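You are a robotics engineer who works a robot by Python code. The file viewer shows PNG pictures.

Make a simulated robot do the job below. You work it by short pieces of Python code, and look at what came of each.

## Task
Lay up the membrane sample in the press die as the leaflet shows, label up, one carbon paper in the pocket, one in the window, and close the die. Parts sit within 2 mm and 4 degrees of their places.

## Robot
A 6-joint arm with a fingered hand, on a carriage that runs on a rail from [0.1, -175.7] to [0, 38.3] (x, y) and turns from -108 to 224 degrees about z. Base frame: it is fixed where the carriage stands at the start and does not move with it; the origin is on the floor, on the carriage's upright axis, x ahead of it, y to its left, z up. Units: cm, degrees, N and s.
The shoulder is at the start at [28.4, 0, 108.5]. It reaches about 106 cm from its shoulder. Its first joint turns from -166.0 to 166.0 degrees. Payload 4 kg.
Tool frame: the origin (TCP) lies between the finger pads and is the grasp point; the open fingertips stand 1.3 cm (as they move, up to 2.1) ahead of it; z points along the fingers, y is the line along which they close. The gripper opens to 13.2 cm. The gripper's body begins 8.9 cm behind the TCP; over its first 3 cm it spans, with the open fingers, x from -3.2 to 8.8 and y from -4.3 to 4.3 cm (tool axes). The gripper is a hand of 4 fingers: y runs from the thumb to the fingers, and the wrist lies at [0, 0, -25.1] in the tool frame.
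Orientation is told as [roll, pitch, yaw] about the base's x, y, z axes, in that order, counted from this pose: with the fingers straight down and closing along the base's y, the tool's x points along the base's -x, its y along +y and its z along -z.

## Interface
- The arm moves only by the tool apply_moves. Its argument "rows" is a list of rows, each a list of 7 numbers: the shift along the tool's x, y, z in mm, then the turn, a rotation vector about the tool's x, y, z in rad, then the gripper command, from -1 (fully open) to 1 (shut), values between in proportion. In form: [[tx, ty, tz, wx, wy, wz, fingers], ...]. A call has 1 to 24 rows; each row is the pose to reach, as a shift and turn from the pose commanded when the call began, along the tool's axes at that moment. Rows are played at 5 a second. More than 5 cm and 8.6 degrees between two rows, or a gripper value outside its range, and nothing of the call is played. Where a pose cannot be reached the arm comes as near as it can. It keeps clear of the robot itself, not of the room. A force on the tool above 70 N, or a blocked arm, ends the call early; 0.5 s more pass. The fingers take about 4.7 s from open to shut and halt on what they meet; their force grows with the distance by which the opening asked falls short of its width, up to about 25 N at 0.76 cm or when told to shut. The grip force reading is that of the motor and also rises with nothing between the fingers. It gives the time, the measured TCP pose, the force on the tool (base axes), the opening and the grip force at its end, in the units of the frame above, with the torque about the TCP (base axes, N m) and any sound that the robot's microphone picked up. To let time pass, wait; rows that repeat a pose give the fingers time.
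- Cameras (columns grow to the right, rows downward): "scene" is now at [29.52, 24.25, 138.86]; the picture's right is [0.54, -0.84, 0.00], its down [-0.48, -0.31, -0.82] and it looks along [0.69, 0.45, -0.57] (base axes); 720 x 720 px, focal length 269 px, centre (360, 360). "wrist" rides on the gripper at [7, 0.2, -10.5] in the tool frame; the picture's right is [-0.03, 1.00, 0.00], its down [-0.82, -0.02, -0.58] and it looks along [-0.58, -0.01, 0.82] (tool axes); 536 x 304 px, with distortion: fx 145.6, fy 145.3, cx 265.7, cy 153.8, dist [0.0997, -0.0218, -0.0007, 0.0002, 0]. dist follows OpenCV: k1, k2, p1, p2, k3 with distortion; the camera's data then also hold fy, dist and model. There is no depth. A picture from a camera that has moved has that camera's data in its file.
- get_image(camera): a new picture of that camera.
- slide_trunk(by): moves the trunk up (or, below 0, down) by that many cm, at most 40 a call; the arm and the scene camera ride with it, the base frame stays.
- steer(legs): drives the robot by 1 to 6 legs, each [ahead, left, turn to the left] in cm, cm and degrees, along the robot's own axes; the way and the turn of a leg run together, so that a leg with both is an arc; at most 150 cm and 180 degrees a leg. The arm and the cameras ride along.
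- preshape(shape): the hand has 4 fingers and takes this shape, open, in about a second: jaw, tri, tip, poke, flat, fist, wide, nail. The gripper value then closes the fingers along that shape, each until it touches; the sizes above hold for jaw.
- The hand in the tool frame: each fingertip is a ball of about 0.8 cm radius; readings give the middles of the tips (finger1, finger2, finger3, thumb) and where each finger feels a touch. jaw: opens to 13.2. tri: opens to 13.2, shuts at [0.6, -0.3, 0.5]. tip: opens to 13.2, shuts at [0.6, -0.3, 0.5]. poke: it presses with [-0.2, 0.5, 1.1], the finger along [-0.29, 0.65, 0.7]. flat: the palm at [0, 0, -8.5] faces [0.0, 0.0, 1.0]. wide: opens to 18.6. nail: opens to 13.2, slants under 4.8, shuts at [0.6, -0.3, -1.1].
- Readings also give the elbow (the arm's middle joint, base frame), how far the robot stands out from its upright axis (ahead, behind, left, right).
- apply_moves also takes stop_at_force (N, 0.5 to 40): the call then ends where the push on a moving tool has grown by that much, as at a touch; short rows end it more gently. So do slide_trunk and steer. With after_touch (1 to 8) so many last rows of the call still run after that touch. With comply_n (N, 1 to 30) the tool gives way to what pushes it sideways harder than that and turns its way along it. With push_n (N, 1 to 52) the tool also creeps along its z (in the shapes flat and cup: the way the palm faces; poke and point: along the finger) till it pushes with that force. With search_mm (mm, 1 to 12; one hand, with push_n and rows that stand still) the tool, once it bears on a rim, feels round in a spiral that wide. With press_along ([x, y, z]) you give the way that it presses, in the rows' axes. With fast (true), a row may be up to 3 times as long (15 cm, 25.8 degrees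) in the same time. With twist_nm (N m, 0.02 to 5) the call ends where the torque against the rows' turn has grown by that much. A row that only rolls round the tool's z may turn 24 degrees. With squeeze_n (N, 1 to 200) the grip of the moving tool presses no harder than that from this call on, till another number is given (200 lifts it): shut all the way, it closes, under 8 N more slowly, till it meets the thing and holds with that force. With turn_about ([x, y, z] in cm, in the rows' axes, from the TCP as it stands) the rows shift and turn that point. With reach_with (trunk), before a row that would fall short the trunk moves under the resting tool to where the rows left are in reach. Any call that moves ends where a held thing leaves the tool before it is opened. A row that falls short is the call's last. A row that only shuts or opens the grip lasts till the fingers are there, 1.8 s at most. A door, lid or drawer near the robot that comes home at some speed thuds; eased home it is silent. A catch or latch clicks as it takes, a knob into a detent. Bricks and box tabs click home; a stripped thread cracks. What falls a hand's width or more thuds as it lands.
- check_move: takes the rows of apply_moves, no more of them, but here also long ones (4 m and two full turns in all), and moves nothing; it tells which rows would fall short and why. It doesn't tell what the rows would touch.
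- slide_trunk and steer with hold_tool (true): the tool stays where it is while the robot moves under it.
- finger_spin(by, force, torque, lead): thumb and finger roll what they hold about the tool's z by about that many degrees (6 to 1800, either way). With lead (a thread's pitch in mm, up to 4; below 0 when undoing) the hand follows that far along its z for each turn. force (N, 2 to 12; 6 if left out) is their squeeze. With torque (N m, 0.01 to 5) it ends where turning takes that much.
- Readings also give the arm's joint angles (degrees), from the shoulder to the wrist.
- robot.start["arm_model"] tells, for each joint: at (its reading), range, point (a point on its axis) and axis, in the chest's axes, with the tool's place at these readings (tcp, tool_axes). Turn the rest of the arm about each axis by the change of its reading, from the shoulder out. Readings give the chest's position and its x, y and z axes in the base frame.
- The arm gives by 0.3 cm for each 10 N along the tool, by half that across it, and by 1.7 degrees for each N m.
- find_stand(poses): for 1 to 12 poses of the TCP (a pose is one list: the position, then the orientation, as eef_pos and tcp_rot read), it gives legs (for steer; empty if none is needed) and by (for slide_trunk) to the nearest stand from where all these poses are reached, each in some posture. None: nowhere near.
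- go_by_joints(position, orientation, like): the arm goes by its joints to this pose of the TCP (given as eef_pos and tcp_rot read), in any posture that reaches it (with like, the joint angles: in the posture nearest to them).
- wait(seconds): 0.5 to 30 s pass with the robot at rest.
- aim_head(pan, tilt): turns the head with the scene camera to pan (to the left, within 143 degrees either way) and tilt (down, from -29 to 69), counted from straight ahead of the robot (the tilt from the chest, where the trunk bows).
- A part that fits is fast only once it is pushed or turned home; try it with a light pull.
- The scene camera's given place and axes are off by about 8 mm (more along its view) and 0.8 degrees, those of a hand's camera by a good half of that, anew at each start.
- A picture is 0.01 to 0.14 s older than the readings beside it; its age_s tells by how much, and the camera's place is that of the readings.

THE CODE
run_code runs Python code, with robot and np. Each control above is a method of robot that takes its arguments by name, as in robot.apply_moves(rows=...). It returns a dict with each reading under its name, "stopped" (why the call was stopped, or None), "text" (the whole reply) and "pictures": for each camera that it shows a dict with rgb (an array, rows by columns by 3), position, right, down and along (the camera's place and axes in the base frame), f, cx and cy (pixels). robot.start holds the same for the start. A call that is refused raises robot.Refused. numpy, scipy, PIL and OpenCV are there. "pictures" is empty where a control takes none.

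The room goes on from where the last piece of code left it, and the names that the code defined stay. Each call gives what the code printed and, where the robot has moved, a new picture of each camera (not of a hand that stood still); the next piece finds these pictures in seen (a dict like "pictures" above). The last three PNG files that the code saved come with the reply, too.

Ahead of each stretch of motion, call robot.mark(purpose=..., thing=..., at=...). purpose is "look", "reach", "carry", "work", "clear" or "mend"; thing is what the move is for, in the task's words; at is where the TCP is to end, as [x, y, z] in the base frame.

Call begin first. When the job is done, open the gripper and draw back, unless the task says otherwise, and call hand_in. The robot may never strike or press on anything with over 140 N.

Request:
begin()

```text
The code runs in /workdir/runs/start0.
t: 0.0
eef_pos: [62.39, -0.21, 115.78]
tcp_rot: [-0.1, 0.1, 0.0]
contact_force: [-0.5, -0.1, 0.6]
torque: [-0.03, -0.04, -0.01]
opening: 13.22
gripper_force: 0.1
shape: jaw
fingertips: [[1.85, 7.35, 0.52], [-1.79, 7.4, 0.5], [-1.79, -7.49, 0.5], [1.87, -7.45, 0.54]]
joint angles: [0.2, -8.7, 0.0, 120.2, 0.0, 68.5, -90.2]
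elbow: [25.85, -0.06, 151.02]
trunk travel left (down, up): [-40.0, 22.8]
robot x, y, heading: [0.01, -0.21, 0.0]
stands out: [66.6, 30.0, 61.3, 198.7]
chest position: [28.38, 0.12, 108.39]
chest axes: [[1.0, 0.0, 0.0], [0.0, 1.0, 0.0], [0.0, 0.0, 1.0]]
head pan, tilt: [32.7, 34.5]
at 0 s; pictures: scene, wrist
```

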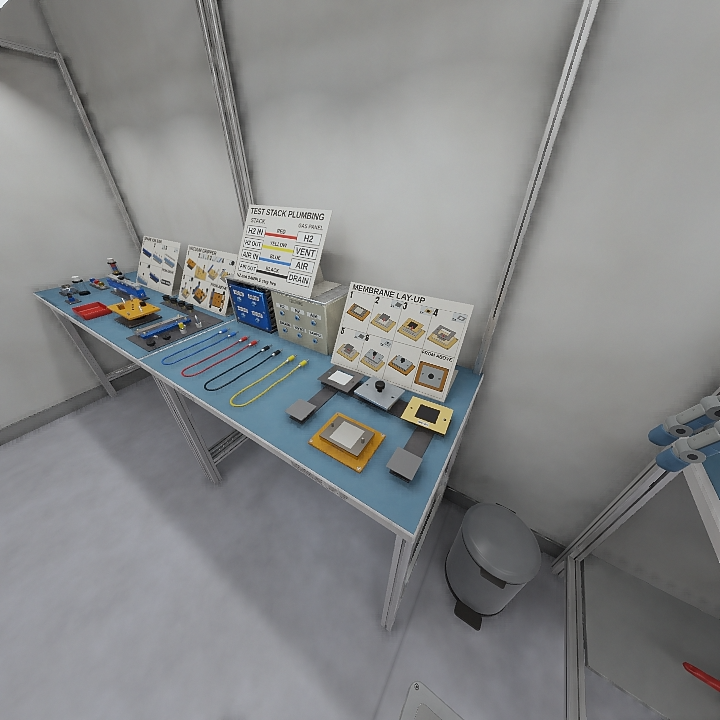

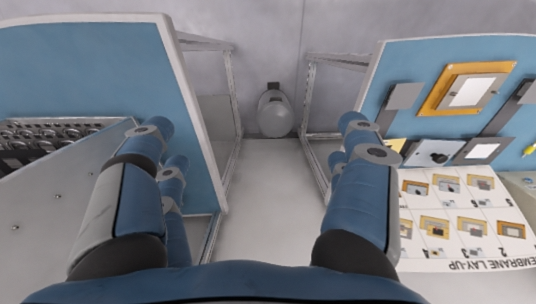

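```python
from PIL import Image
import cv2
print(robot.start.keys())
print(robot.start['text'])
print(robot.start['arm_model'])
p=robot.start['pictures']['scene']
print({k:v for k,v in p.items() if k!='rgb'})
print({k:v for k,v in robot.start['pictures']['wrist'].items() if k!='rgb'})
def crop(p,x0,y0,x1,y1,s,name):
    im=Image.fromarray(p['rgb'] if isinstance(p,dict) else p).crop((x0,y0,x1,y1))
    im=im.resize((int((x1-x0)*s),int((y1-y0)*s)),Image.LANCZOS); im.save(name)
crop(p,320,270,490,410,7,'a.png')
crop(p,270,350,470,500,6,'b.png')
```

```text
dict_keys(['stopped', 'text', 't', 'eef_pos', 'tcp_rot', 'contact_force', 'torque', 'opening', 'gripper_force', 'shape', 'fingertips', 'joint angles', 'elbow', 'trunk travel left (down, up)', 'robot x, y, heading', 'stands out', 'chest position', 'chest axes', 'head pan, tilt', 'pictures', 'arm_model'])
t: 0.0
eef_pos: [62.39, -0.21, 115.78]
tcp_rot: [-0.1, 0.1, 0.0]
contact_force: [-0.5, -0.1, 0.6]
torque: [-0.03, -0.04, -0.01]
opening: 13.22
gripper_force: 0.1
shape: jaw
fingertips: [[1.85, 7.35, 0.52], [-1.79, 7.4, 0.5], [-1.79, -7.49, 0.5], [1.87, -7.45, 0.54]]
joint angles: [0.2, -8.7, 0.0, 120.2, 0.0, 68.5, -90.2]
elbow: [25.85, -0.06, 151.02]
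trunk travel left (down, up): [-40.0, 22.8]
robot x, y, heading: [0.01, -0.21, 0.0]
stands out: [66.6, 30.0, 61.3, 198.7]
chest position: [28.38, 0.12, 108.39]
chest axes: [[1.0, 0.0, 0.0], [0.0, 1.0, 0.0], [0.0, 0.0, 1.0]]
head pan, tilt: [32.7, 34.5]
{'at': [0.19, -8.68, 0.0, 120.22, 0.0, 68.47, -90.19], 'range': [[-164.0, 164.0], [-84.0, 118.0], [0.0, 0.0], [2.0, 147.0], [-164.0, 164.0], [-115.0, 115.0], [-172.0, 172.0]], 'point': [[0.0, 0.0, -16.25], [0.0, 0.0, 0.0], [-1.92, 0.01, 12.57], [-2.44, 0.01, 42.52], [10.22, -0.03, 41.83], [34.0, -0.12, 32.44], [34.0, -0.12, 25.44]], 'axis': [[0.0, 0.0, -1.0], [0.0034, 1.0, 0.0], [0.0, 0.0, 0.0], [0.0034, 1.0, 0.0], [0.9302, -0.0032, -0.3671], [0.0034, 1.0, 0.0], [0.0, 0.0, -1.0]], 'slides': [False, False, False, False, False, False, False], 'tcp': [34.0, -0.12, 7.31], 'tool_axes': [[-1.0, 0.0, 0.0], [0.0, 1.0, 0.0], [0.0, 0.0, -1.0]]}
{'position': array([ 29.52,  24.25, 138.86]), 'right': array([ 0.5406, -0.8413,  0.    ]), 'down': array([-0.476 , -0.3059, -0.8245]), 'along': array([ 0.6936,  0.4457, -0.5659]), 'f': 269.2, 'cx': 360.0, 'cy': 360.0, 'age_s': 0.102}
{'position': array([5.5450e+01, 1.0000e-01, 1.2623e+02]), 'right': array([ 2.540e-02,  9.997e-01, -6.000e-04]), 'down': array([ 0.8168, -0.0204,  0.5766]), 'along': array([ 0.5764, -0.0151, -0.817 ]), 'f': 145.6, 'cx': 265.7, 'cy': 153.8, 'fy': 145.3, 'dist': array([ 0.0997, -0.0218, -0.0007,  0.0002,  0.    ]), 'model': 'radial', 'age_s': 0.103}
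at 0 s; pictures: a.png, b.png
```

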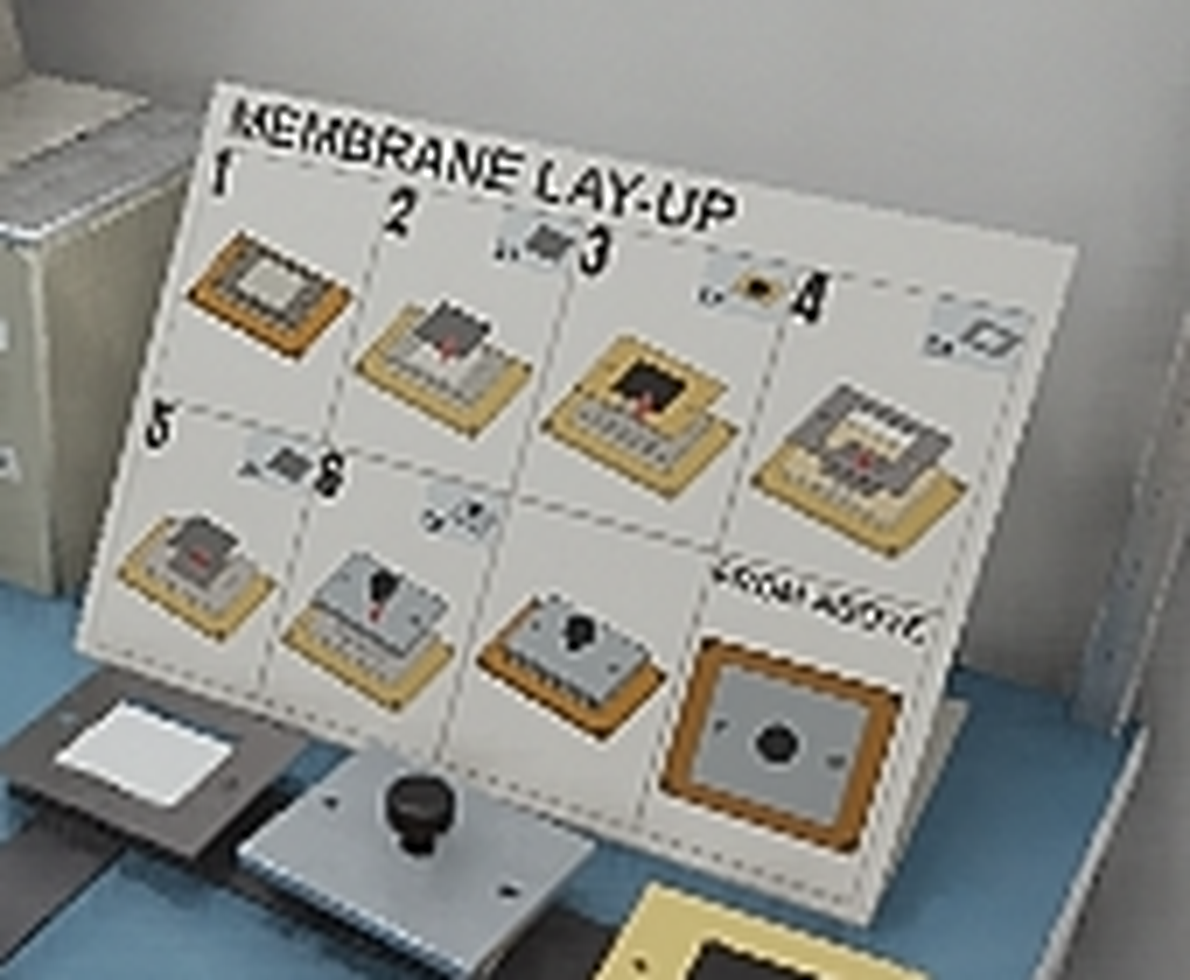

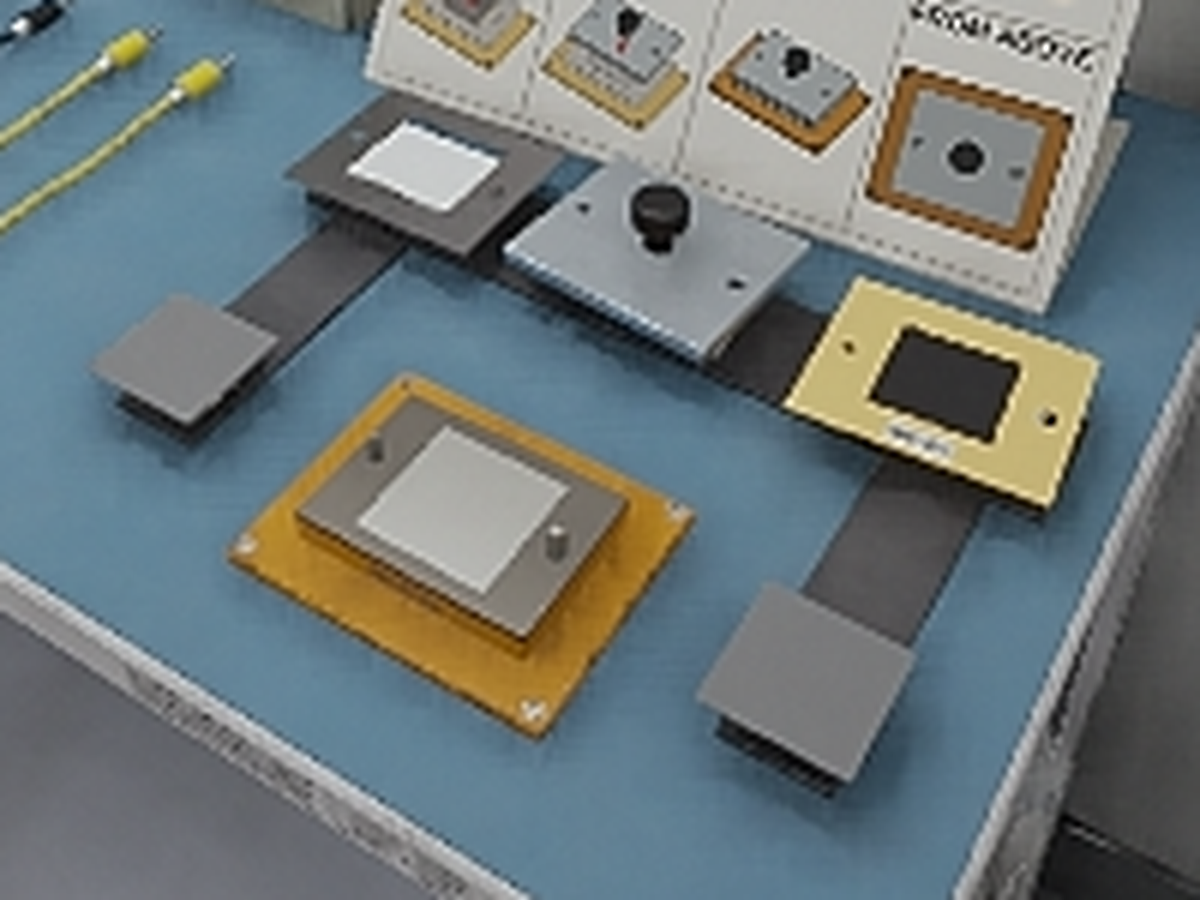

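```python
from scipy.spatial.transform import Rotation as Rot
def K_of(p): return np.array([[p['f'],0,p['cx']],[0,p.get('fy',p['f']),p['cy']],[0,0,1.]])
def Rc(p):
    M=np.stack([p['right'],p['down'],p['along']],1); U,_,V=np.linalg.svd(M); return U@V
def ray(p,uv):
    uv=np.array(uv,float).reshape(-1,1,2)
    n=cv2.undistortPointsIter(uv,K_of(p),np.array(p.get('dist',np.zeros(5)),float),None,None,(3,100,1e-9)).reshape(-1,2)
    d=np.c_[n,np.ones(len(n))]@Rc(p).T
    return d/np.linalg.norm(d,axis=1,keepdims=True)
def proj(p,X):
    X=np.array(X,float).reshape(-1,3); Y=(X-p['position'])@Rc(p)
    x=Y[:,0]/Y[:,2]; y=Y[:,1]/Y[:,2]
    k1,k2,p1,p2,k3=p.get('dist',np.zeros(5)); r2=x*x+y*y; s=1+k1*r2+k2*r2**2+k3*r2**3
    xd=x*s+2*p1*x*y+p2*(r2+2*x*x); yd=y*s+p1*(r2+2*y*y)+2*p2*x*y
    return np.c_[p['f']*xd+p['cx'],p.get('fy',p['f'])*yd+p['cy']]
def onz(p,uv,z):
    d=ray(p,uv); t=(z-p['position'][2])/d[:,2]; return p['position']+d*t[:,None]
def tri(obs):
    A=np.zeros((3,3));b=np.zeros(3)
    for p,uv in obs:
        d=ray(p,uv)[0]; M=np.eye(3)-np.outer(d,d); A+=M; b+=M@p['position']
    X=np.linalg.solve(A,b); return X,[ (proj(p,X)[0]-uv).round(1) for p,uv in obs]
np.set_printoptions(precision=3,suppress=True,linewidth=150)
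S0=robot.start['pictures']['scene']; W0=robot.start['pictures']['wrist']
crop(W0,370,40,536,190,7,'a.png')
```

```text
at 0 s; pictures: a.png
```

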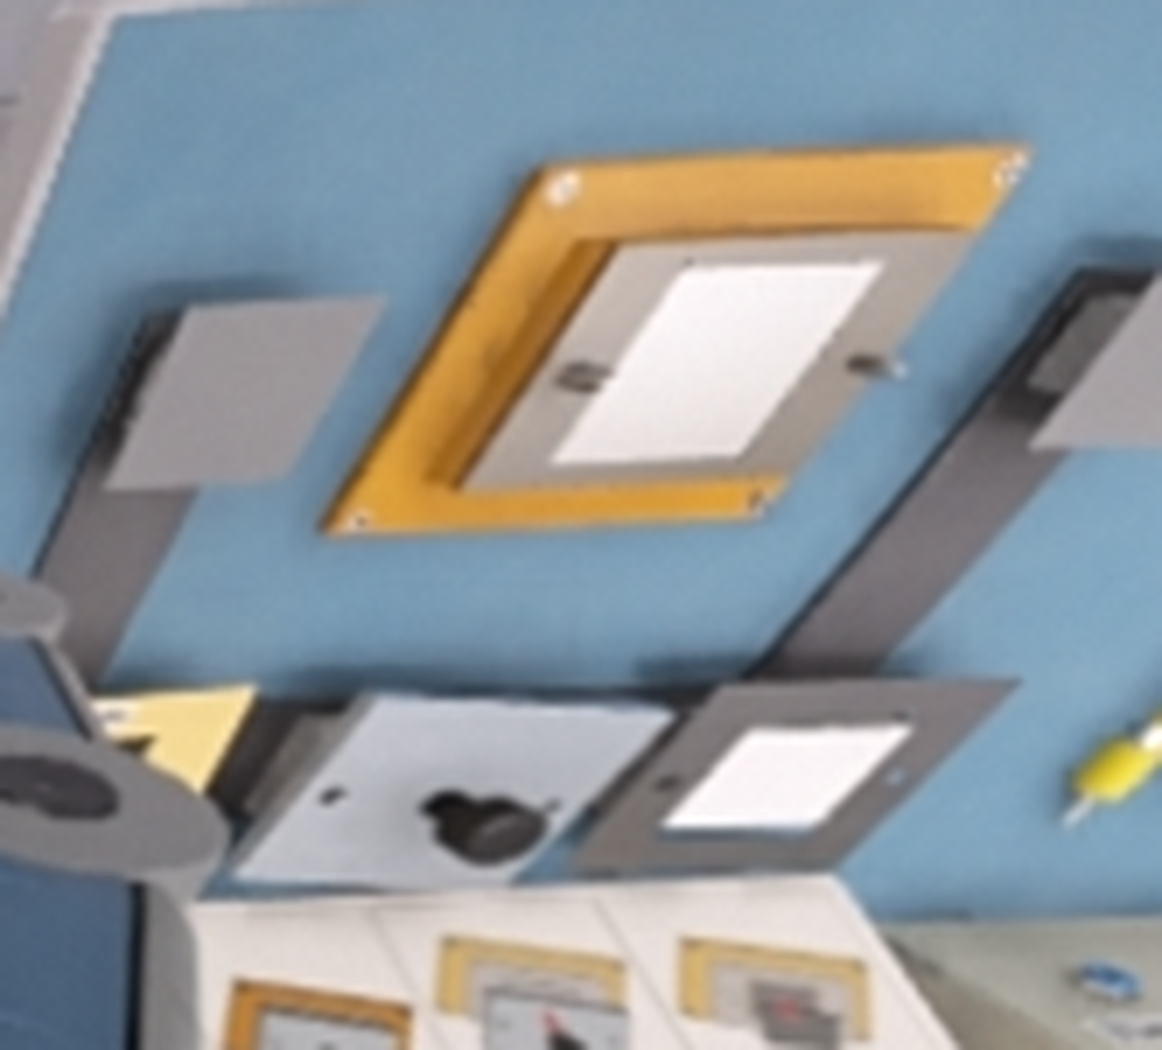

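```python
def sb(u,v): return np.array([270+u/6-.5,350+v/6-.5])
def wa(u,v): return np.array([370+u/7-.5,40+v/7-.5])
pairs={'base near R':((540,738),(540,165)),'base near L':((228,556),(1033,147)),'base far R':((697,514),(327,532)),'base far L':((408,373),(764,514)),
'top near R':((527,638),(617,241)),'top near L':((298,513),(977,230)),'top far R':((629,502),(459,490)),'top far L':((414,397),(783,475)),
'cpR near R':((850,780),(188,306)),'cpR near L':((697,696),(388,296)),'cpR far L':((769,583),(282,479)),'cpR far R':((914,654),(104,489)),
'lid nR':((700,353),(369,695)),'lid nL':((503,249),(672,712)),'gask nR':((466,254),(719,686)),'gask nL':((287,176),(1022,680)),'mem nL':((785,405),(257,686))}
for k,(a,b) in pairs.items():
    print(k,*tri([(S0,sb(*a)),(W0,wa(*b))]))
```

```text
base near R [61.138 44.709 80.672] [array([-0. , -0.3]), array([-0.1, -0.2])]
base near L [61.054 60.959 80.929] [array([ 0.1, -0.6]), array([-0.3, -0.5])]
base far R [74.237 44.718 80.985] [array([ 0. , -0.7]), array([-0.3, -0.5])]
base far L [74.061 60.765 81.315] [array([ 0.1, -0.8]), array([-0.5, -0.7])]
top near R [63.392 46.784 82.767] [array([ 0., -0.]), array([-0., -0.])]
top near L [63.445 58.792 82.667] [array([ 0. , -0.3]), array([-0.2, -0.3])]
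top far R [72.    47.014 82.604] [array([ 0. , -0.8]), array([-0.4, -0.7])]
top far L [72.053 58.857 82.409] [array([ 0.1, -0.7]), array([-0.4, -0.6])]
cpR near R [64.551 33.244 83.124] [array([-0. , -0.2]), array([-0.1, -0.1])]
cpR near L [64.558 39.671 83.279] [array([-0. , -0.5]), array([-0.2, -0.4])]
cpR far L [71.035 39.744 83.113] [array([-0. , -0.8]), array([-0.4, -0.6])]
cpR far R [71.136 33.38  83.   ] [array([-0. , -0.7]), array([-0.3, -0.5])]
lid nR [81.135 48.391 83.253] [array([ 0. , -0.4]), array([-0.2, -0.3])]
lid nL [82.04  60.429 83.706] [array([ 0.1, -0.8]), array([-0.5, -0.7])]
gask nR [81.103 62.133 83.215] [array([ 0.1, -0.7]), array([-0.5, -0.6])]
gask nL [81.037 74.144 83.354] [array([ 0.1, -0.8]), array([-0.6, -0.8])]
mem nL [80.428 43.521 83.206] [array([ 0. , -0.7]), array([-0.4, -0.6])]
at 0 s; pictures: none, as the robot has not moved
```

```python
LOG=[]
def avg(cam,n=8):
    ps=[]
    for i in range(n):
        r=robot.get_image(camera=cam); ps.append(r['pictures'][cam])
    p=dict(ps[-1]); p['f32']=np.mean([q['rgb'].astype(np.float32) for q in ps],0); p['rgb']=p['f32'].round().astype(np.uint8); p['cam']=cam
    p['r']={k:v for k,v in r.items() if k!='pictures'}
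    return p
S0=avg('scene'); W0=avg('wrist')
print(W0['r'])
robot.mark(purpose='reach',thing='carbon paper',at=[62.4,38,115.8])
r=robot.steer(legs=[[0,38,0]]); print(r['text'])
r=robot.aim_head(pan=-12,tilt=40); print(r['text'])
S1=avg('scene'); W1=avg('wrist')
```

```text
{'stopped': None, 'text': 'taken', 'taken': ''}
t: 2.5
eef_pos: [62.37, 38.1, 115.7]
tcp_rot: [0.0, 0.0, 0.6]
contact_force: [-0.8, -0.6, -0.7]
torque: [-0.03, 0.0, -0.01]
opening: 13.22
gripper_force: 0.1
shape: jaw
fingertips: [[1.85, 7.35, 0.52], [-1.79, 7.4, 0.5], [-1.79, -7.49, 0.5], [1.87, -7.45, 0.54]]
joint angles: [0.2, -8.7, 0.0, 120.2, 0.0, 68.5, -90.2]
elbow: [25.79, 37.82, 151.21]
trunk travel left (down, up): [-40.0, 22.8]
robot x, y, heading: [-0.05, 37.4, 0.6]
stands out: [66.6, 30.0, 29.3, 236.5]
chest position: [28.4, 37.86, 108.47]
chest axes: [[1.0, 0.0098, 0.0], [-0.0098, 1.0, 0.0], [0.0, 0.0, 1.0]]
head pan, tilt: [32.7, 34.5]
t: 4.0
eef_pos: [62.3, 38.27, 115.92]
tcp_rot: [0.0, 0.0, 0.6]
contact_force: [0.5, -0.5, 0.0]
torque: [0.01, -0.02, 0.04]
opening: 13.22
gripper_force: 0.0
shape: jaw
fingertips: [[1.85, 7.35, 0.52], [-1.79, 7.4, 0.5], [-1.79, -7.49, 0.5], [1.87, -7.45, 0.54]]
joint angles: [0.2, -8.7, 0.0, 120.2, 0.0, 68.5, -90.2]
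elbow: [25.79, 37.82, 151.21]
trunk travel left (down, up): [-40.0, 22.8]
robot x, y, heading: [0.05, 37.26, 0.7]
stands out: [66.6, 30.0, 24.8, 236.5]
chest position: [28.42, 37.88, 108.5]
chest axes: [[1.0, 0.0099, 0.0], [-0.0099, 1.0, 0.0], [0.0, 0.0, 1.0]]
head pan, tilt: [-11.9, 40.0]
at 4 s; pictures: scene, wrist
```

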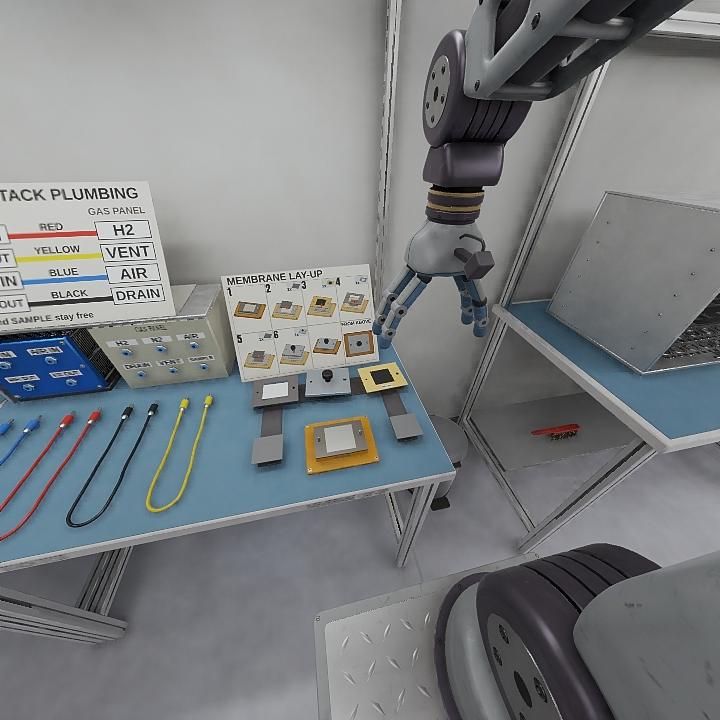

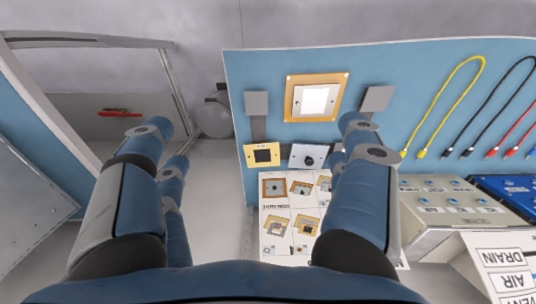

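```python
robot.mark(purpose='reach',thing='carbon paper',at=[62.4,38.2,95.8])
r=robot.slide_trunk(by=-20); print(r['text'])
S2=avg('scene'); W2=avg('wrist')
for p in (S1,W1,S2,W2): print({k:v for k,v in p.items() if k in('position','right','down','along')})
a=robot.get_image(camera='scene')['pictures']['scene']['rgb'].astype(float)
print(np.abs(a-S2['f32']).mean())
```

```text
t: 6.8
eef_pos: [62.36, 38.18, 95.89]
tcp_rot: [0.0, 0.0, 0.6]
contact_force: [0.3, 0.5, 0.2]
torque: [-0.04, 0.0, 0.01]
opening: 13.22
gripper_force: 0.0
shape: jaw
fingertips: [[1.85, 7.35, 0.52], [-1.79, 7.4, 0.5], [-1.79, -7.49, 0.5], [1.87, -7.45, 0.54]]
joint angles: [0.2, -13.8, 0.0, 124.6, 0.0, 69.1, -90.2]
elbow: [25.5, 37.77, 130.77]
trunk travel left (down, up): [-20.0, 42.8]
robot x, y, heading: [0.05, 37.26, 0.7]
stands out: [66.6, 30.0, 24.8, 236.5]
chest position: [31.89, 37.98, 88.41]
chest axes: [[1.0, 0.0099, 0.0], [-0.0099, 1.0, 0.0], [0.0, 0.0, 1.0]]
head pan, tilt: [-11.9, 40.0]
{'position': array([ 30.3 ,  55.05, 137.94]), 'right': array([-0.197, -0.98 ,  0.   ]), 'down': array([-0.63 ,  0.127, -0.766]), 'along': array([ 0.751, -0.151, -0.643])}
{'position': array([ 55.53,  38.37, 126.22]), 'right': array([ 0.015,  1.   , -0.001]), 'down': array([ 0.816, -0.012,  0.578]), 'along': array([ 0.578, -0.01 , -0.816])}
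{'position': array([ 33.92,  55.08, 117.96]), 'right': array([-0.197, -0.98 ,  0.   ]), 'down': array([-0.63 ,  0.127, -0.766]), 'along': array([ 0.751, -0.151, -0.643])}
{'position': array([ 55.47,  38.3 , 106.26]), 'right': array([0.016, 1.   , 0.001]), 'down': array([ 0.816, -0.013,  0.577]), 'along': array([ 0.577, -0.009, -0.817])}
0.6460034882973251
at 7 s; pictures: scene, wrist
```

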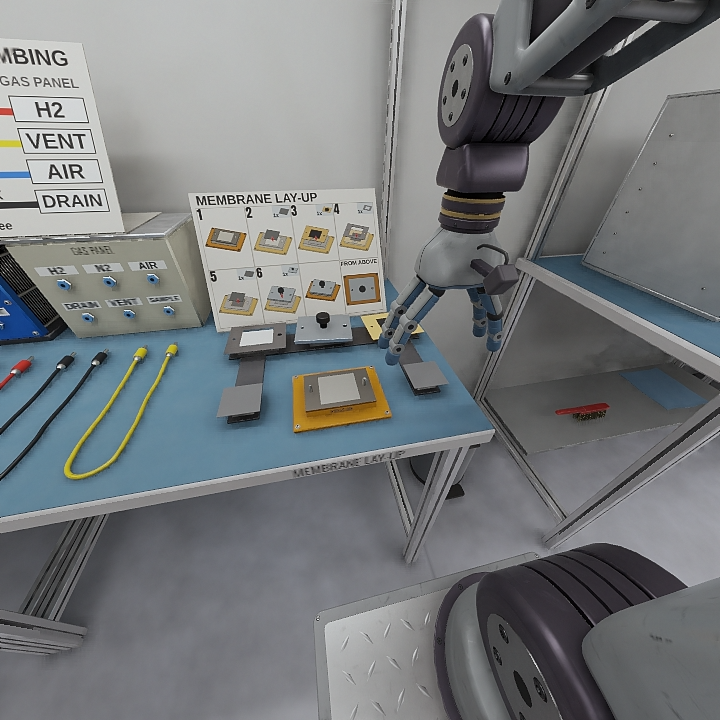

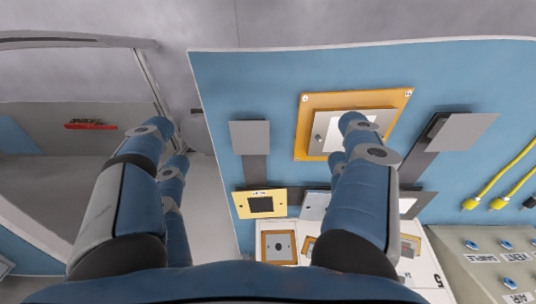

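```python
crop(S2,185,185,395,335,7,'a.png')
crop(S2,210,300,460,440,6,'b.png')
crop(W2,220,80,440,270,6,'c.png')
```

```text
at 7 s; pictures: a.png, b.png, c.png
```

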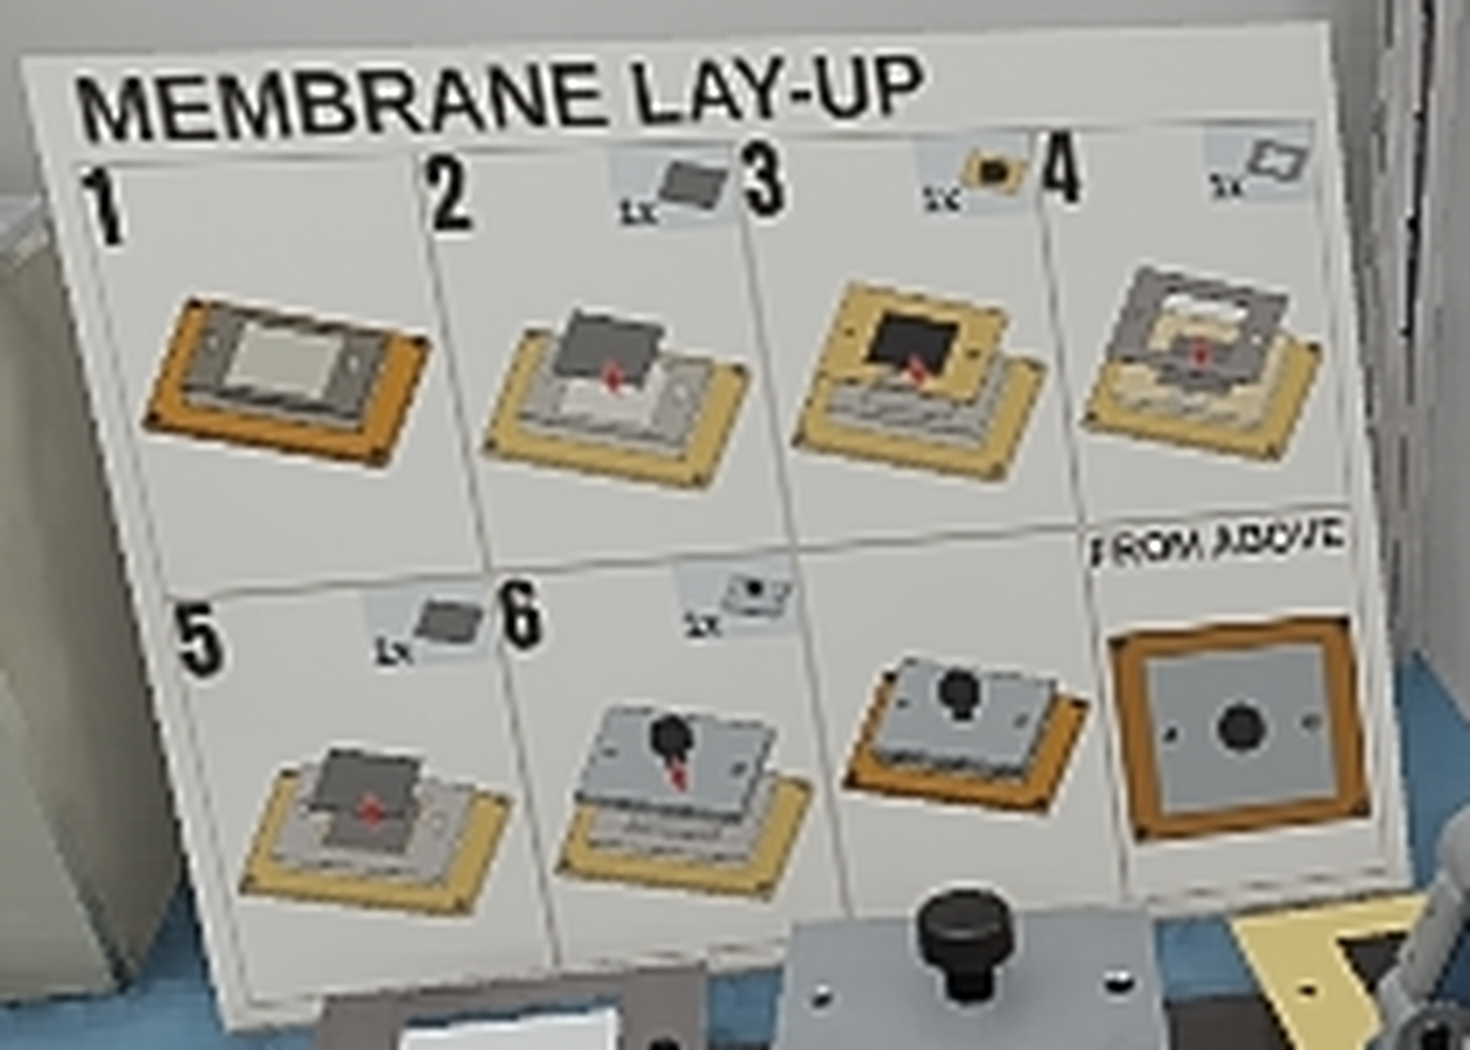

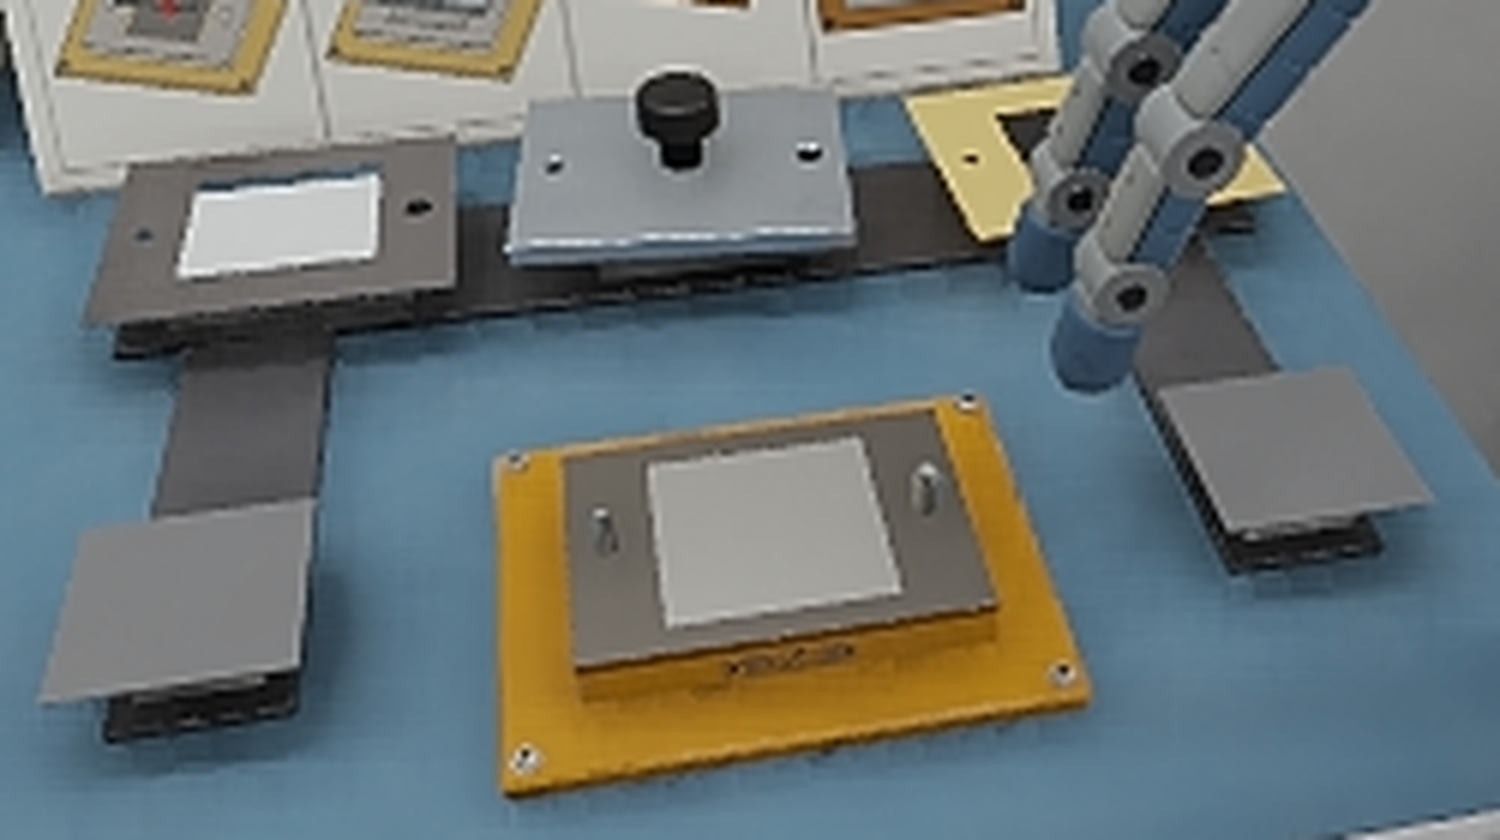

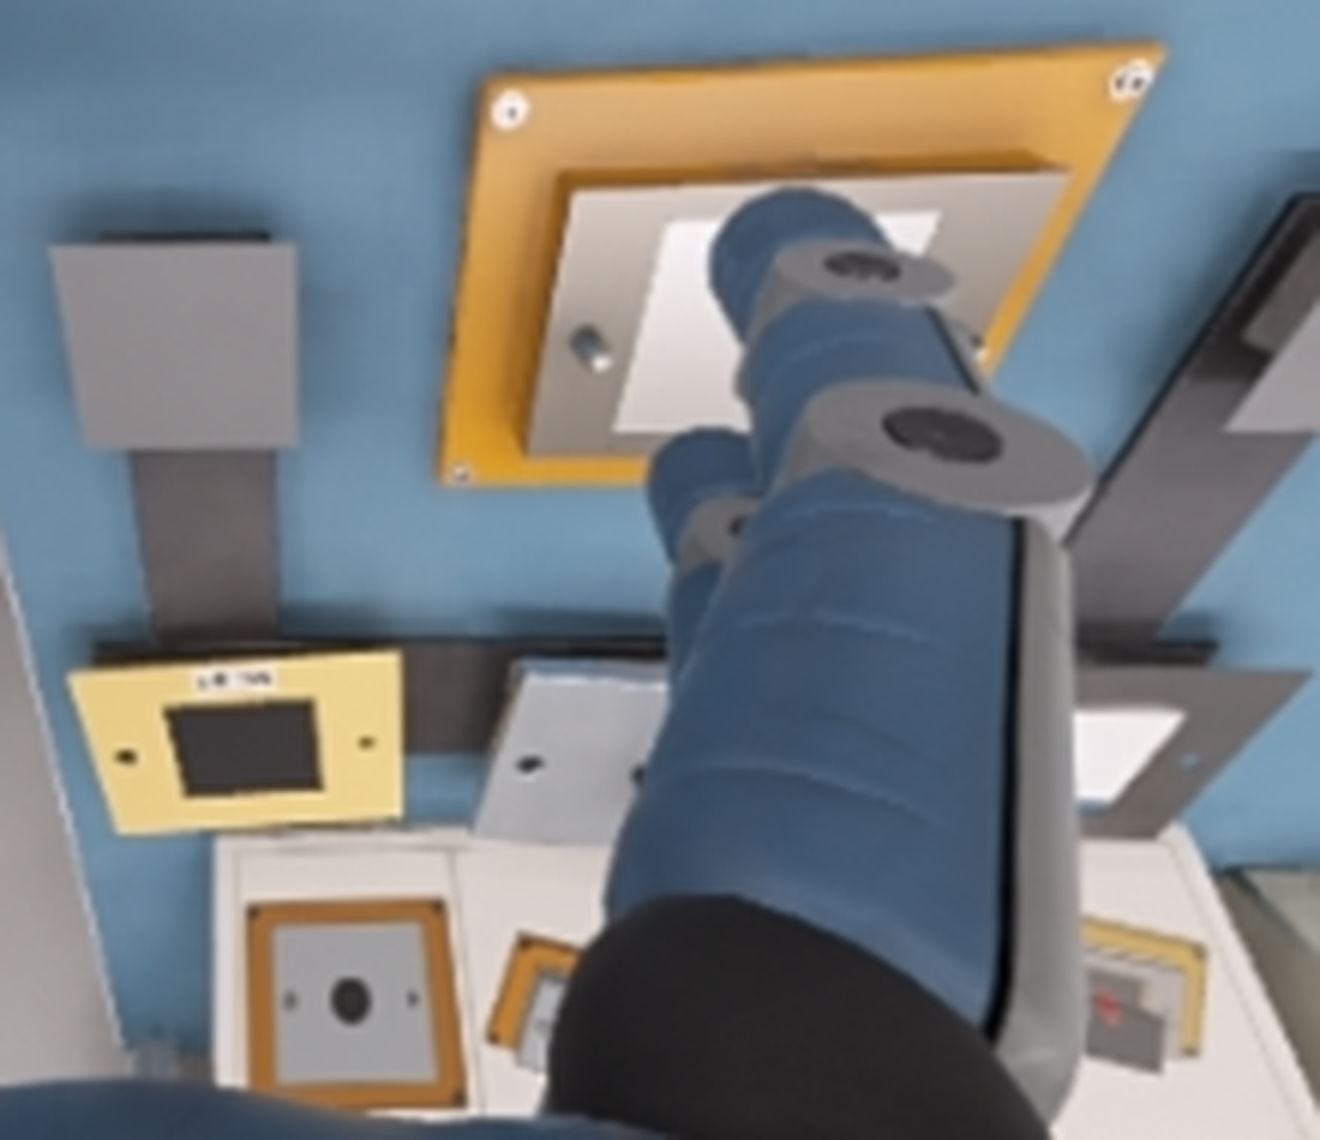

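```python
from scipy.optimize import least_squares
from scipy.ndimage import map_coordinates, gaussian_filter1d
# rect: cx,cy,z,yaw(deg),lx,ly ; corners order: nearR(-,-), nearL(-,+), farL(+,+), farR(+,-)
OBJ={'top':[67.7,52.8,82.6,0,8.6,12],'pock':[67.7,52.8,82.6,0,6.6,6.6],'cpR':[67.8,36.5,83.1,0,6.4,6.4],'cpL':[67.8,69,83.1,0,6.4,6.4],
 'mem':[85,37.7,83.1,3,8.6,12],'memw':[85,37.7,83.1,3,5,5],'gas':[85.3,68.1,83.1,0,8.6,12],'lid':[85.8,54,83.6,-4,8.6,12]}
OBJ={k:np.array(v,float) for k,v in OBJ.items()}
def corners(o):
    c,s=np.cos(np.radians(o[3])),np.sin(np.radians(o[3]))
    L=np.array([[-1,-1],[-1,1],[1,1],[1,-1]])*o[4:6]/2
    return np.c_[o[0]+L[:,0]*c-L[:,1]*s,o[1]+L[:,0]*s+L[:,1]*c,np.full(4,o[2])]
CAL={'scene':np.zeros(6),'wrist':np.zeros(6)}
def cam(p,cal=None,d=None):
    cal=CAL[p['cam']] if cal is None else cal
    d=p.get('d',np.zeros(6)) if d is None else d
    R=Rc(p); q=dict(p); q['position']=p['position']+R@cal[:3]+d[:3]
    R2=Rot.from_rotvec(np.radians(d[3:])).as_matrix()@R@Rot.from_rotvec(np.radians(cal[3:])).as_matrix()
    q['right'],q['down'],q['along']=R2.T; return q
V={'S0':S0,'W0':W0,'S1':S1,'W1':W1,'S2':S2,'W2':W2}
def cv(x0,y0,s): return lambda u,v: np.array([x0+u/s-.5,y0+v/s-.5])
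s2=cv(210,300,6); w2=cv(220,80,6)
PT=[]
def addc(v,f,o,l):
    for i,c in enumerate(l):
        if c: PT.append((v,o,i,f(*c)))
addc('S0',sb,'top',[(527,638),(298,513),(414,397),(629,502)]);addc('W0',wa,'top',[(617,241),(977,230),(783,475),(459,490)])
addc('S0',sb,'pock',[(485,593),(358,521),(447,425),(569,488)]);addc('W0',wa,'pock',[(684,265),(885,260),(740,456),(549,465)])
addc('S0',sb,'cpR',[(850,780),(697,696),(769,583),(914,654)]);addc('W0',wa,'cpR',[(188,306),(388,296),(282,479),(104,489)])
addc('S0',sb,'cpL',[(183,424),(90,369),(183,292),(279,341)])
addc('S0',sb,'mem',[(1052,508),(785,405),(860,278),(1101,359)]);addc('S0',sb,'memw',[(993,444),(868,399),(908,324),(1023,365)])
addc('S0',sb,'gas',[(466,254),(287,176),(393,90),(564,155)]);addc('W0',wa,'gas',[(719,686),(1022,680),(835,873),(570,877)])
addc('S0',sb,'lid',[(700,353),(503,249),(619,160),(810,243)]);addc('W0',wa,'lid',[(369,695),(672,712),(510,886),(235,876)])
addc('S2',s2,'top',[(999,603),(575,667),(563,458),(936,408)]);addc('S2',s2,'pock',[(902,594),(667,629),(647,464),(861,436)])
addc('S2',s2,'cpR',[(1436,501),(1231,532),(1154,389),(1342,365)]);addc('S2',s2,'cpL',[(299,665),(40,704),(87,528),(318,497)])
addc('S2',s2,'gas',[(457,286),(82,328),(130,166),(456,135)]);addc('S2',s2,'lid',[(857,230),(507,247),(527,101),(835,90)])
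addc('S2',s2,'mem',[(1286,192),(980,240),(905,98),None])
addc('W2',w2,'top',[(573,190),(1068,170),None,(526,455)]);addc('W2',w2,'pock',[(668,221),(943,210),None,(612,433)])
addc('W2',w2,'cpR',[(51,245),(297,243),(299,446),(86,450)]);addc('W2',w2,'mem',[(68,673),(402,651),(403,818),(116,835)])
addc('W2',w2,'memw',[(163,708),(313,699),(324,790),(185,798)])
def fit0():
    ks=list(OBJ); vs=list(V)
    x0=np.r_[CAL['scene'],CAL['wrist'],np.zeros(6*len(vs)),np.concatenate([OBJ[k] for k in ks])]
    def un(x): return {'scene':x[:6],'wrist':x[6:12]},{v:x[12+6*i:18+6*i] for i,v in enumerate(vs)},{k:x[12+6*len(vs)+6*i:18+6*len(vs)+6*i] for i,k in enumerate(ks)}
    def res(x):
        C,D,O=un(x); cs={v:cam(V[v],C[V[v]['cam']],D[v]) for v in vs}
        r=[(proj(cs[v],corners(O[o])[i])[0]-uv)/.4 for v,o,i,uv in PT]
        r+=[C['scene']/.6,C['wrist']/.35]+[D[v]/[.08,.08,.08,.05,.05,.05] for v in vs]
        r+=[[(O['pock'][2]-O['top'][2])/.05,(O['memw'][2]-O['mem'][2])/.02]]
        return np.concatenate(r)
    s=least_squares(res,x0,loss='soft_l1'); C,D,O=un(s.x); CAL.update(C); OBJ.update(O)
    for v in vs: V[v]['d']=D[v]
    print('rms',np.sqrt(np.mean(s.fun**2)));print(C);[print(k,v) for k,v in D.items()];[print(k,v) for k,v in O.items()]
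fit0()
```

```text
rms 0.7481571187538737
{'scene': array([-0.385,  0.091,  0.13 ,  0.512,  0.498, -0.035]), 'wrist': array([ 0.749,  0.083, -0.07 ,  0.55 ,  0.032,  0.287])}
S0 [-0.03  -0.009  0.02   0.01   0.002 -0.007]
W0 [ 0.031  0.012 -0.004 -0.004  0.002 -0.001]
S1 [-0.  0. -0.  0.  0.  0.]
W1 [-0. -0.  0. -0.  0.  0.]
S2 [ 0.028 -0.007 -0.026 -0.01   0.003  0.006]
W2 [-0.028  0.004  0.01   0.007  0.004 -0.002]
top [67.309 52.245 84.188 -0.287  8.291 11.576]
pock [67.325 52.287 84.231 -0.346  6.616  6.566]
cpR [67.316 36.289 84.645 -0.003  6.397  6.344]
cpL [67.195 68.179 84.92  -0.472  6.352  6.296]
mem [85.042 37.349 84.658  3.653 10.094 12.038]
memw [85.118 37.33  84.658  4.101  5.619  5.699]
gas [85.443 67.248 84.665 -0.048  9.947 11.936]
lid [85.449 52.899 85.381 -5.412  9.704 12.044]
at 7 s; pictures: none, as the robot has not moved
```

```python
def lin(p):
    if 'lin' not in p: p['lin']=p['f32']
    return p['lin']
def samp(img,P):
    return np.stack([map_coordinates(img[...,c],[P[...,1],P[...,0]],order=1,mode='nearest') for c in range(3)],-1)
def edges(p,C4,w=2.5,sides=range(4),tol=22,minc=14,q=None,rng=(.06,.94)):
    q=cam(p) if q is None else q; out=[]; img=lin(p); H,Wd=img.shape[:2]
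    for i in sides:
        A,B=C4[i],C4[(i+1)%4]; L=np.linalg.norm(np.diff(proj(q,[A,B]),axis=0)); n=int(np.clip(L,6,80))
        t=np.linspace(max(rng[0],2/L),min(rng[1],1-2/L),n)[:,None]; P=proj(q,A+(B-A)*t); T=proj(q,A+(B-A)*(t+1e-3))-P; T/=np.linalg.norm(T,axis=1,keepdims=True); N=np.c_[-T[:,1],T[:,0]]
        s=np.arange(-w-1.5,w+1.51,.25); pr=samp(img,P[:,None]+N[:,None]*s[None,:,None])
        g=np.linalg.norm(gaussian_filter1d(pr,2.5,axis=1,order=1),axis=2)
        pts=[];col=[]
        for j in range(n):
            k=6+np.argmax(g[j,6:-6])
            if g[j,k-1]>g[j,k] or g[j,k+1]>g[j,k]: continue
            dk=.5*(g[j,k-1]-g[j,k+1])/(g[j,k-1]-2*g[j,k]+g[j,k+1]-1e-9); uv=P[j]+N[j]*(s[k]+.25*dk)
            if not(2<uv[0]<Wd-3 and 2<uv[1]<H-3): continue
            if 'mask' in p and p['mask'][int(uv[1]+.5),int(uv[0]+.5)]: continue
            if np.linalg.norm(pr[j,k-6]-pr[j,k+6])<minc: continue
            pts.append(uv)
        if len(pts)>=4: out.append((i,np.array(pts)))
    return out
def setmask(p,polys):
    m=np.zeros(p['rgb'].shape[:2],np.uint8)
    for pl in polys: cv2.fillPoly(m,[np.array(pl,np.int32)],1)
    p['mask']=m
OPENM=[[(325,152),(336,146),(335,118),(345,108),(362,108),(382,122),(404,150),(404,304),(300,304),(325,200)],[(60,304),(66,240),(100,160),(122,128),(150,112),(172,114),(178,150),(192,152),(196,304)]]
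for w_ in (W0,W1,W2): setmask(w_,OPENM)
setmask(S2,[[(374,335),(385,300),(410,270),(450,290),(420,328),(403,368),(384,368)]]); setmask(S1,[[(368,320),(400,270),(440,280),(395,352),(374,352)]])
def nrm(p,pts):
    return np.c_[cv2.undistortPointsIter(np.array(pts,float).reshape(-1,1,2),K_of(p),np.array(p.get('dist',np.zeros(5)),float),None,None,(3,100,1e-9)).reshape(-1,2),np.ones(len(pts))]
ED={}
def grab(v,objs,**kw):
    for o in objs:
        sides=range(4)
        if isinstance(o,tuple): o,sides=o
        ED[(v,o)]=[(i,pts,nrm(V[v],pts)) for i,pts in edges(V[v],corners(OBJ[o]),sides=sides,**kw)]
def eres(q,R,C4,i,n):
    a=(C4[i]-q['position'])@R; b=(C4[(i+1)%4]-q['position'])@R; l=np.cross(a,b); return n@l/np.hypot(l[0],l[1])*q['f']
ZT=[('pock','top',.04),('memw','mem',.02),('cpL','cpR',.02)]
def fit(show=True):
    ks=sorted({o for v,o in ED}); vs=sorted({v for v,o in ED}); O0={k:OBJ[k].copy() for k in ks}
    x0=np.r_[CAL['scene'],CAL['wrist'],np.concatenate([V[v].get('d',np.zeros(6)) for v in vs]),np.concatenate([OBJ[k] for k in ks])]
    def un(x): return {'scene':x[:6],'wrist':x[6:12]},{v:x[12+6*i:18+6*i] for i,v in enumerate(vs)},{k:x[12+6*len(vs)+6*i:18+6*len(vs)+6*i] for i,k in enumerate(ks)}
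    def res(x):
        C,D,O=un(x); cs={v:cam(V[v],C[V[v]['cam']],D[v]) for v in vs}; Rs={v:np.stack([cs[v][k] for k in('right','down','along')],1) for v in vs}; CC={k:corners(O[k]) for k in ks}
        r=[eres(cs[v],Rs[v],CC[o],i,n)/(.15*np.sqrt(len(n)/3)) for (v,o),l in ED.items() for i,pts,n in l]
        r+=[C['scene']/.6,C['wrist']/.35]+[D[v]/[.07,.07,.07,.05,.05,.05] for v in vs]+[(O[k]-O0[k])/10 for k in ks]
        r+=[[(O[a][2]-O[b][2])/s for a,b,s in ZT if a in O and b in O]]
        return np.concatenate(r)
    s=least_squares(res,x0,method='lm'); C,D,O=un(s.x); CAL.update(C); OBJ.update(O)
    for v in vs: V[v]['d']=D[v]
    sd=np.sqrt(np.diag(np.linalg.inv(s.jac.T@s.jac))); Cs,Ds,Os=un(sd)
    if show:
        for k in C: print(k,C[k],'+-',Cs[k])
        for k in O: print(k,O[k],'+-',Os[k])
def prune(th=.6):
    for (v,o),l in ED.items():
        q=cam(V[v]); R=Rc(q); nl=[]
        for i,pts,n in l:
            m=np.abs(eres(q,R,corners(OBJ[o]),i,n))<th
            if m.sum()>=4: nl.append((i,pts[m],n[m]))
        ED[(v,o)]=nl
def show(v,box,s,name,objs=None,extra=()):
    p=V[v] if isinstance(v,str) else v; x0,y0,x1,y1=box; im=np.array(Image.fromarray(p['rgb']).crop(box).resize((int((x1-x0)*s),int((y1-y0)*s)),Image.BICUBIC)); q=cam(p)
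    f=lambda P:((np.array(P)+.5-[x0,y0])*s).round().astype(np.int32)
    for (vv,o),l in ED.items():
        if isinstance(v,str) and vv==v:
            for i,pts,n in l:
                for a in f(pts): cv2.circle(im,tuple(map(int,a)),1,(255,0,0),-1)
            for a in f(proj(q,corners(OBJ[o]))): cv2.circle(im,tuple(map(int,a)),3,(0,255,0),1)
    for o in objs or []:
        for a in f(proj(q,corners(OBJ[o]))): cv2.circle(im,tuple(map(int,a)),3,(0,255,0),1)
    for X in extra:
        for a in f(proj(q,X)): cv2.circle(im,tuple(map(int,a)),1,(255,0,255),-1)
    Image.fromarray(im).save(name)
ALL=['top','pock','cpR','cpL','mem','memw','gas']
for it in range(2):
    for v in ['S0','S1','S2','W1']: grab(v,ALL,w=1.5)
    grab('W0',['top','pock','cpR','gas'],w=1.5); grab('W2',['top','pock','cpR','cpL','mem','memw'],w=1.5)
    fit(False); prune(.8); fit(False); prune(.5); fit(it==1)
show('S2',(210,300,460,440),6,'a.png'); show('W1',(230,65,410,180),7,'b.png'); show('W2',(220,80,510,230),5,'c.png')
```

```text
scene [-0.316  0.074  0.13   0.586  0.526 -0.141] +- [0.155 0.261 0.225 0.081 0.121 0.093]
wrist [ 0.654  0.064 -0.131  0.381  0.012  0.251] +- [0.133 0.213 0.254 0.088 0.089 0.115]
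cpL [67.469 68.253 84.739 -0.122  6.46   6.443] +- [0.144 0.143 0.311 0.214 0.021 0.02 ]
cpR [67.4   36.149 84.734 -0.235  6.473  6.431] +- [0.131 0.124 0.311 0.198 0.019 0.017]
gas [85.719 67.23  84.684  0.066 10.415 12.104] +- [0.155 0.154 0.316 0.206 0.038 0.034]
mem [85.208 37.262 84.734  4.032 10.201 12.167] +- [0.146 0.135 0.315 0.187 0.035 0.031]
memw [85.213 37.256 84.737  3.995  5.661  5.708] +- [0.146 0.135 0.315 0.329 0.029 0.021]
pock [67.44  52.202 84.253 -0.164  6.61   6.609] +- [0.133 0.129 0.312 0.197 0.021 0.02 ]
top [67.435 52.212 84.269 -0.091  8.41  11.667] +- [0.133 0.129 0.312 0.163 0.023 0.029]
at 7 s; pictures: a.png, b.png, c.png
```

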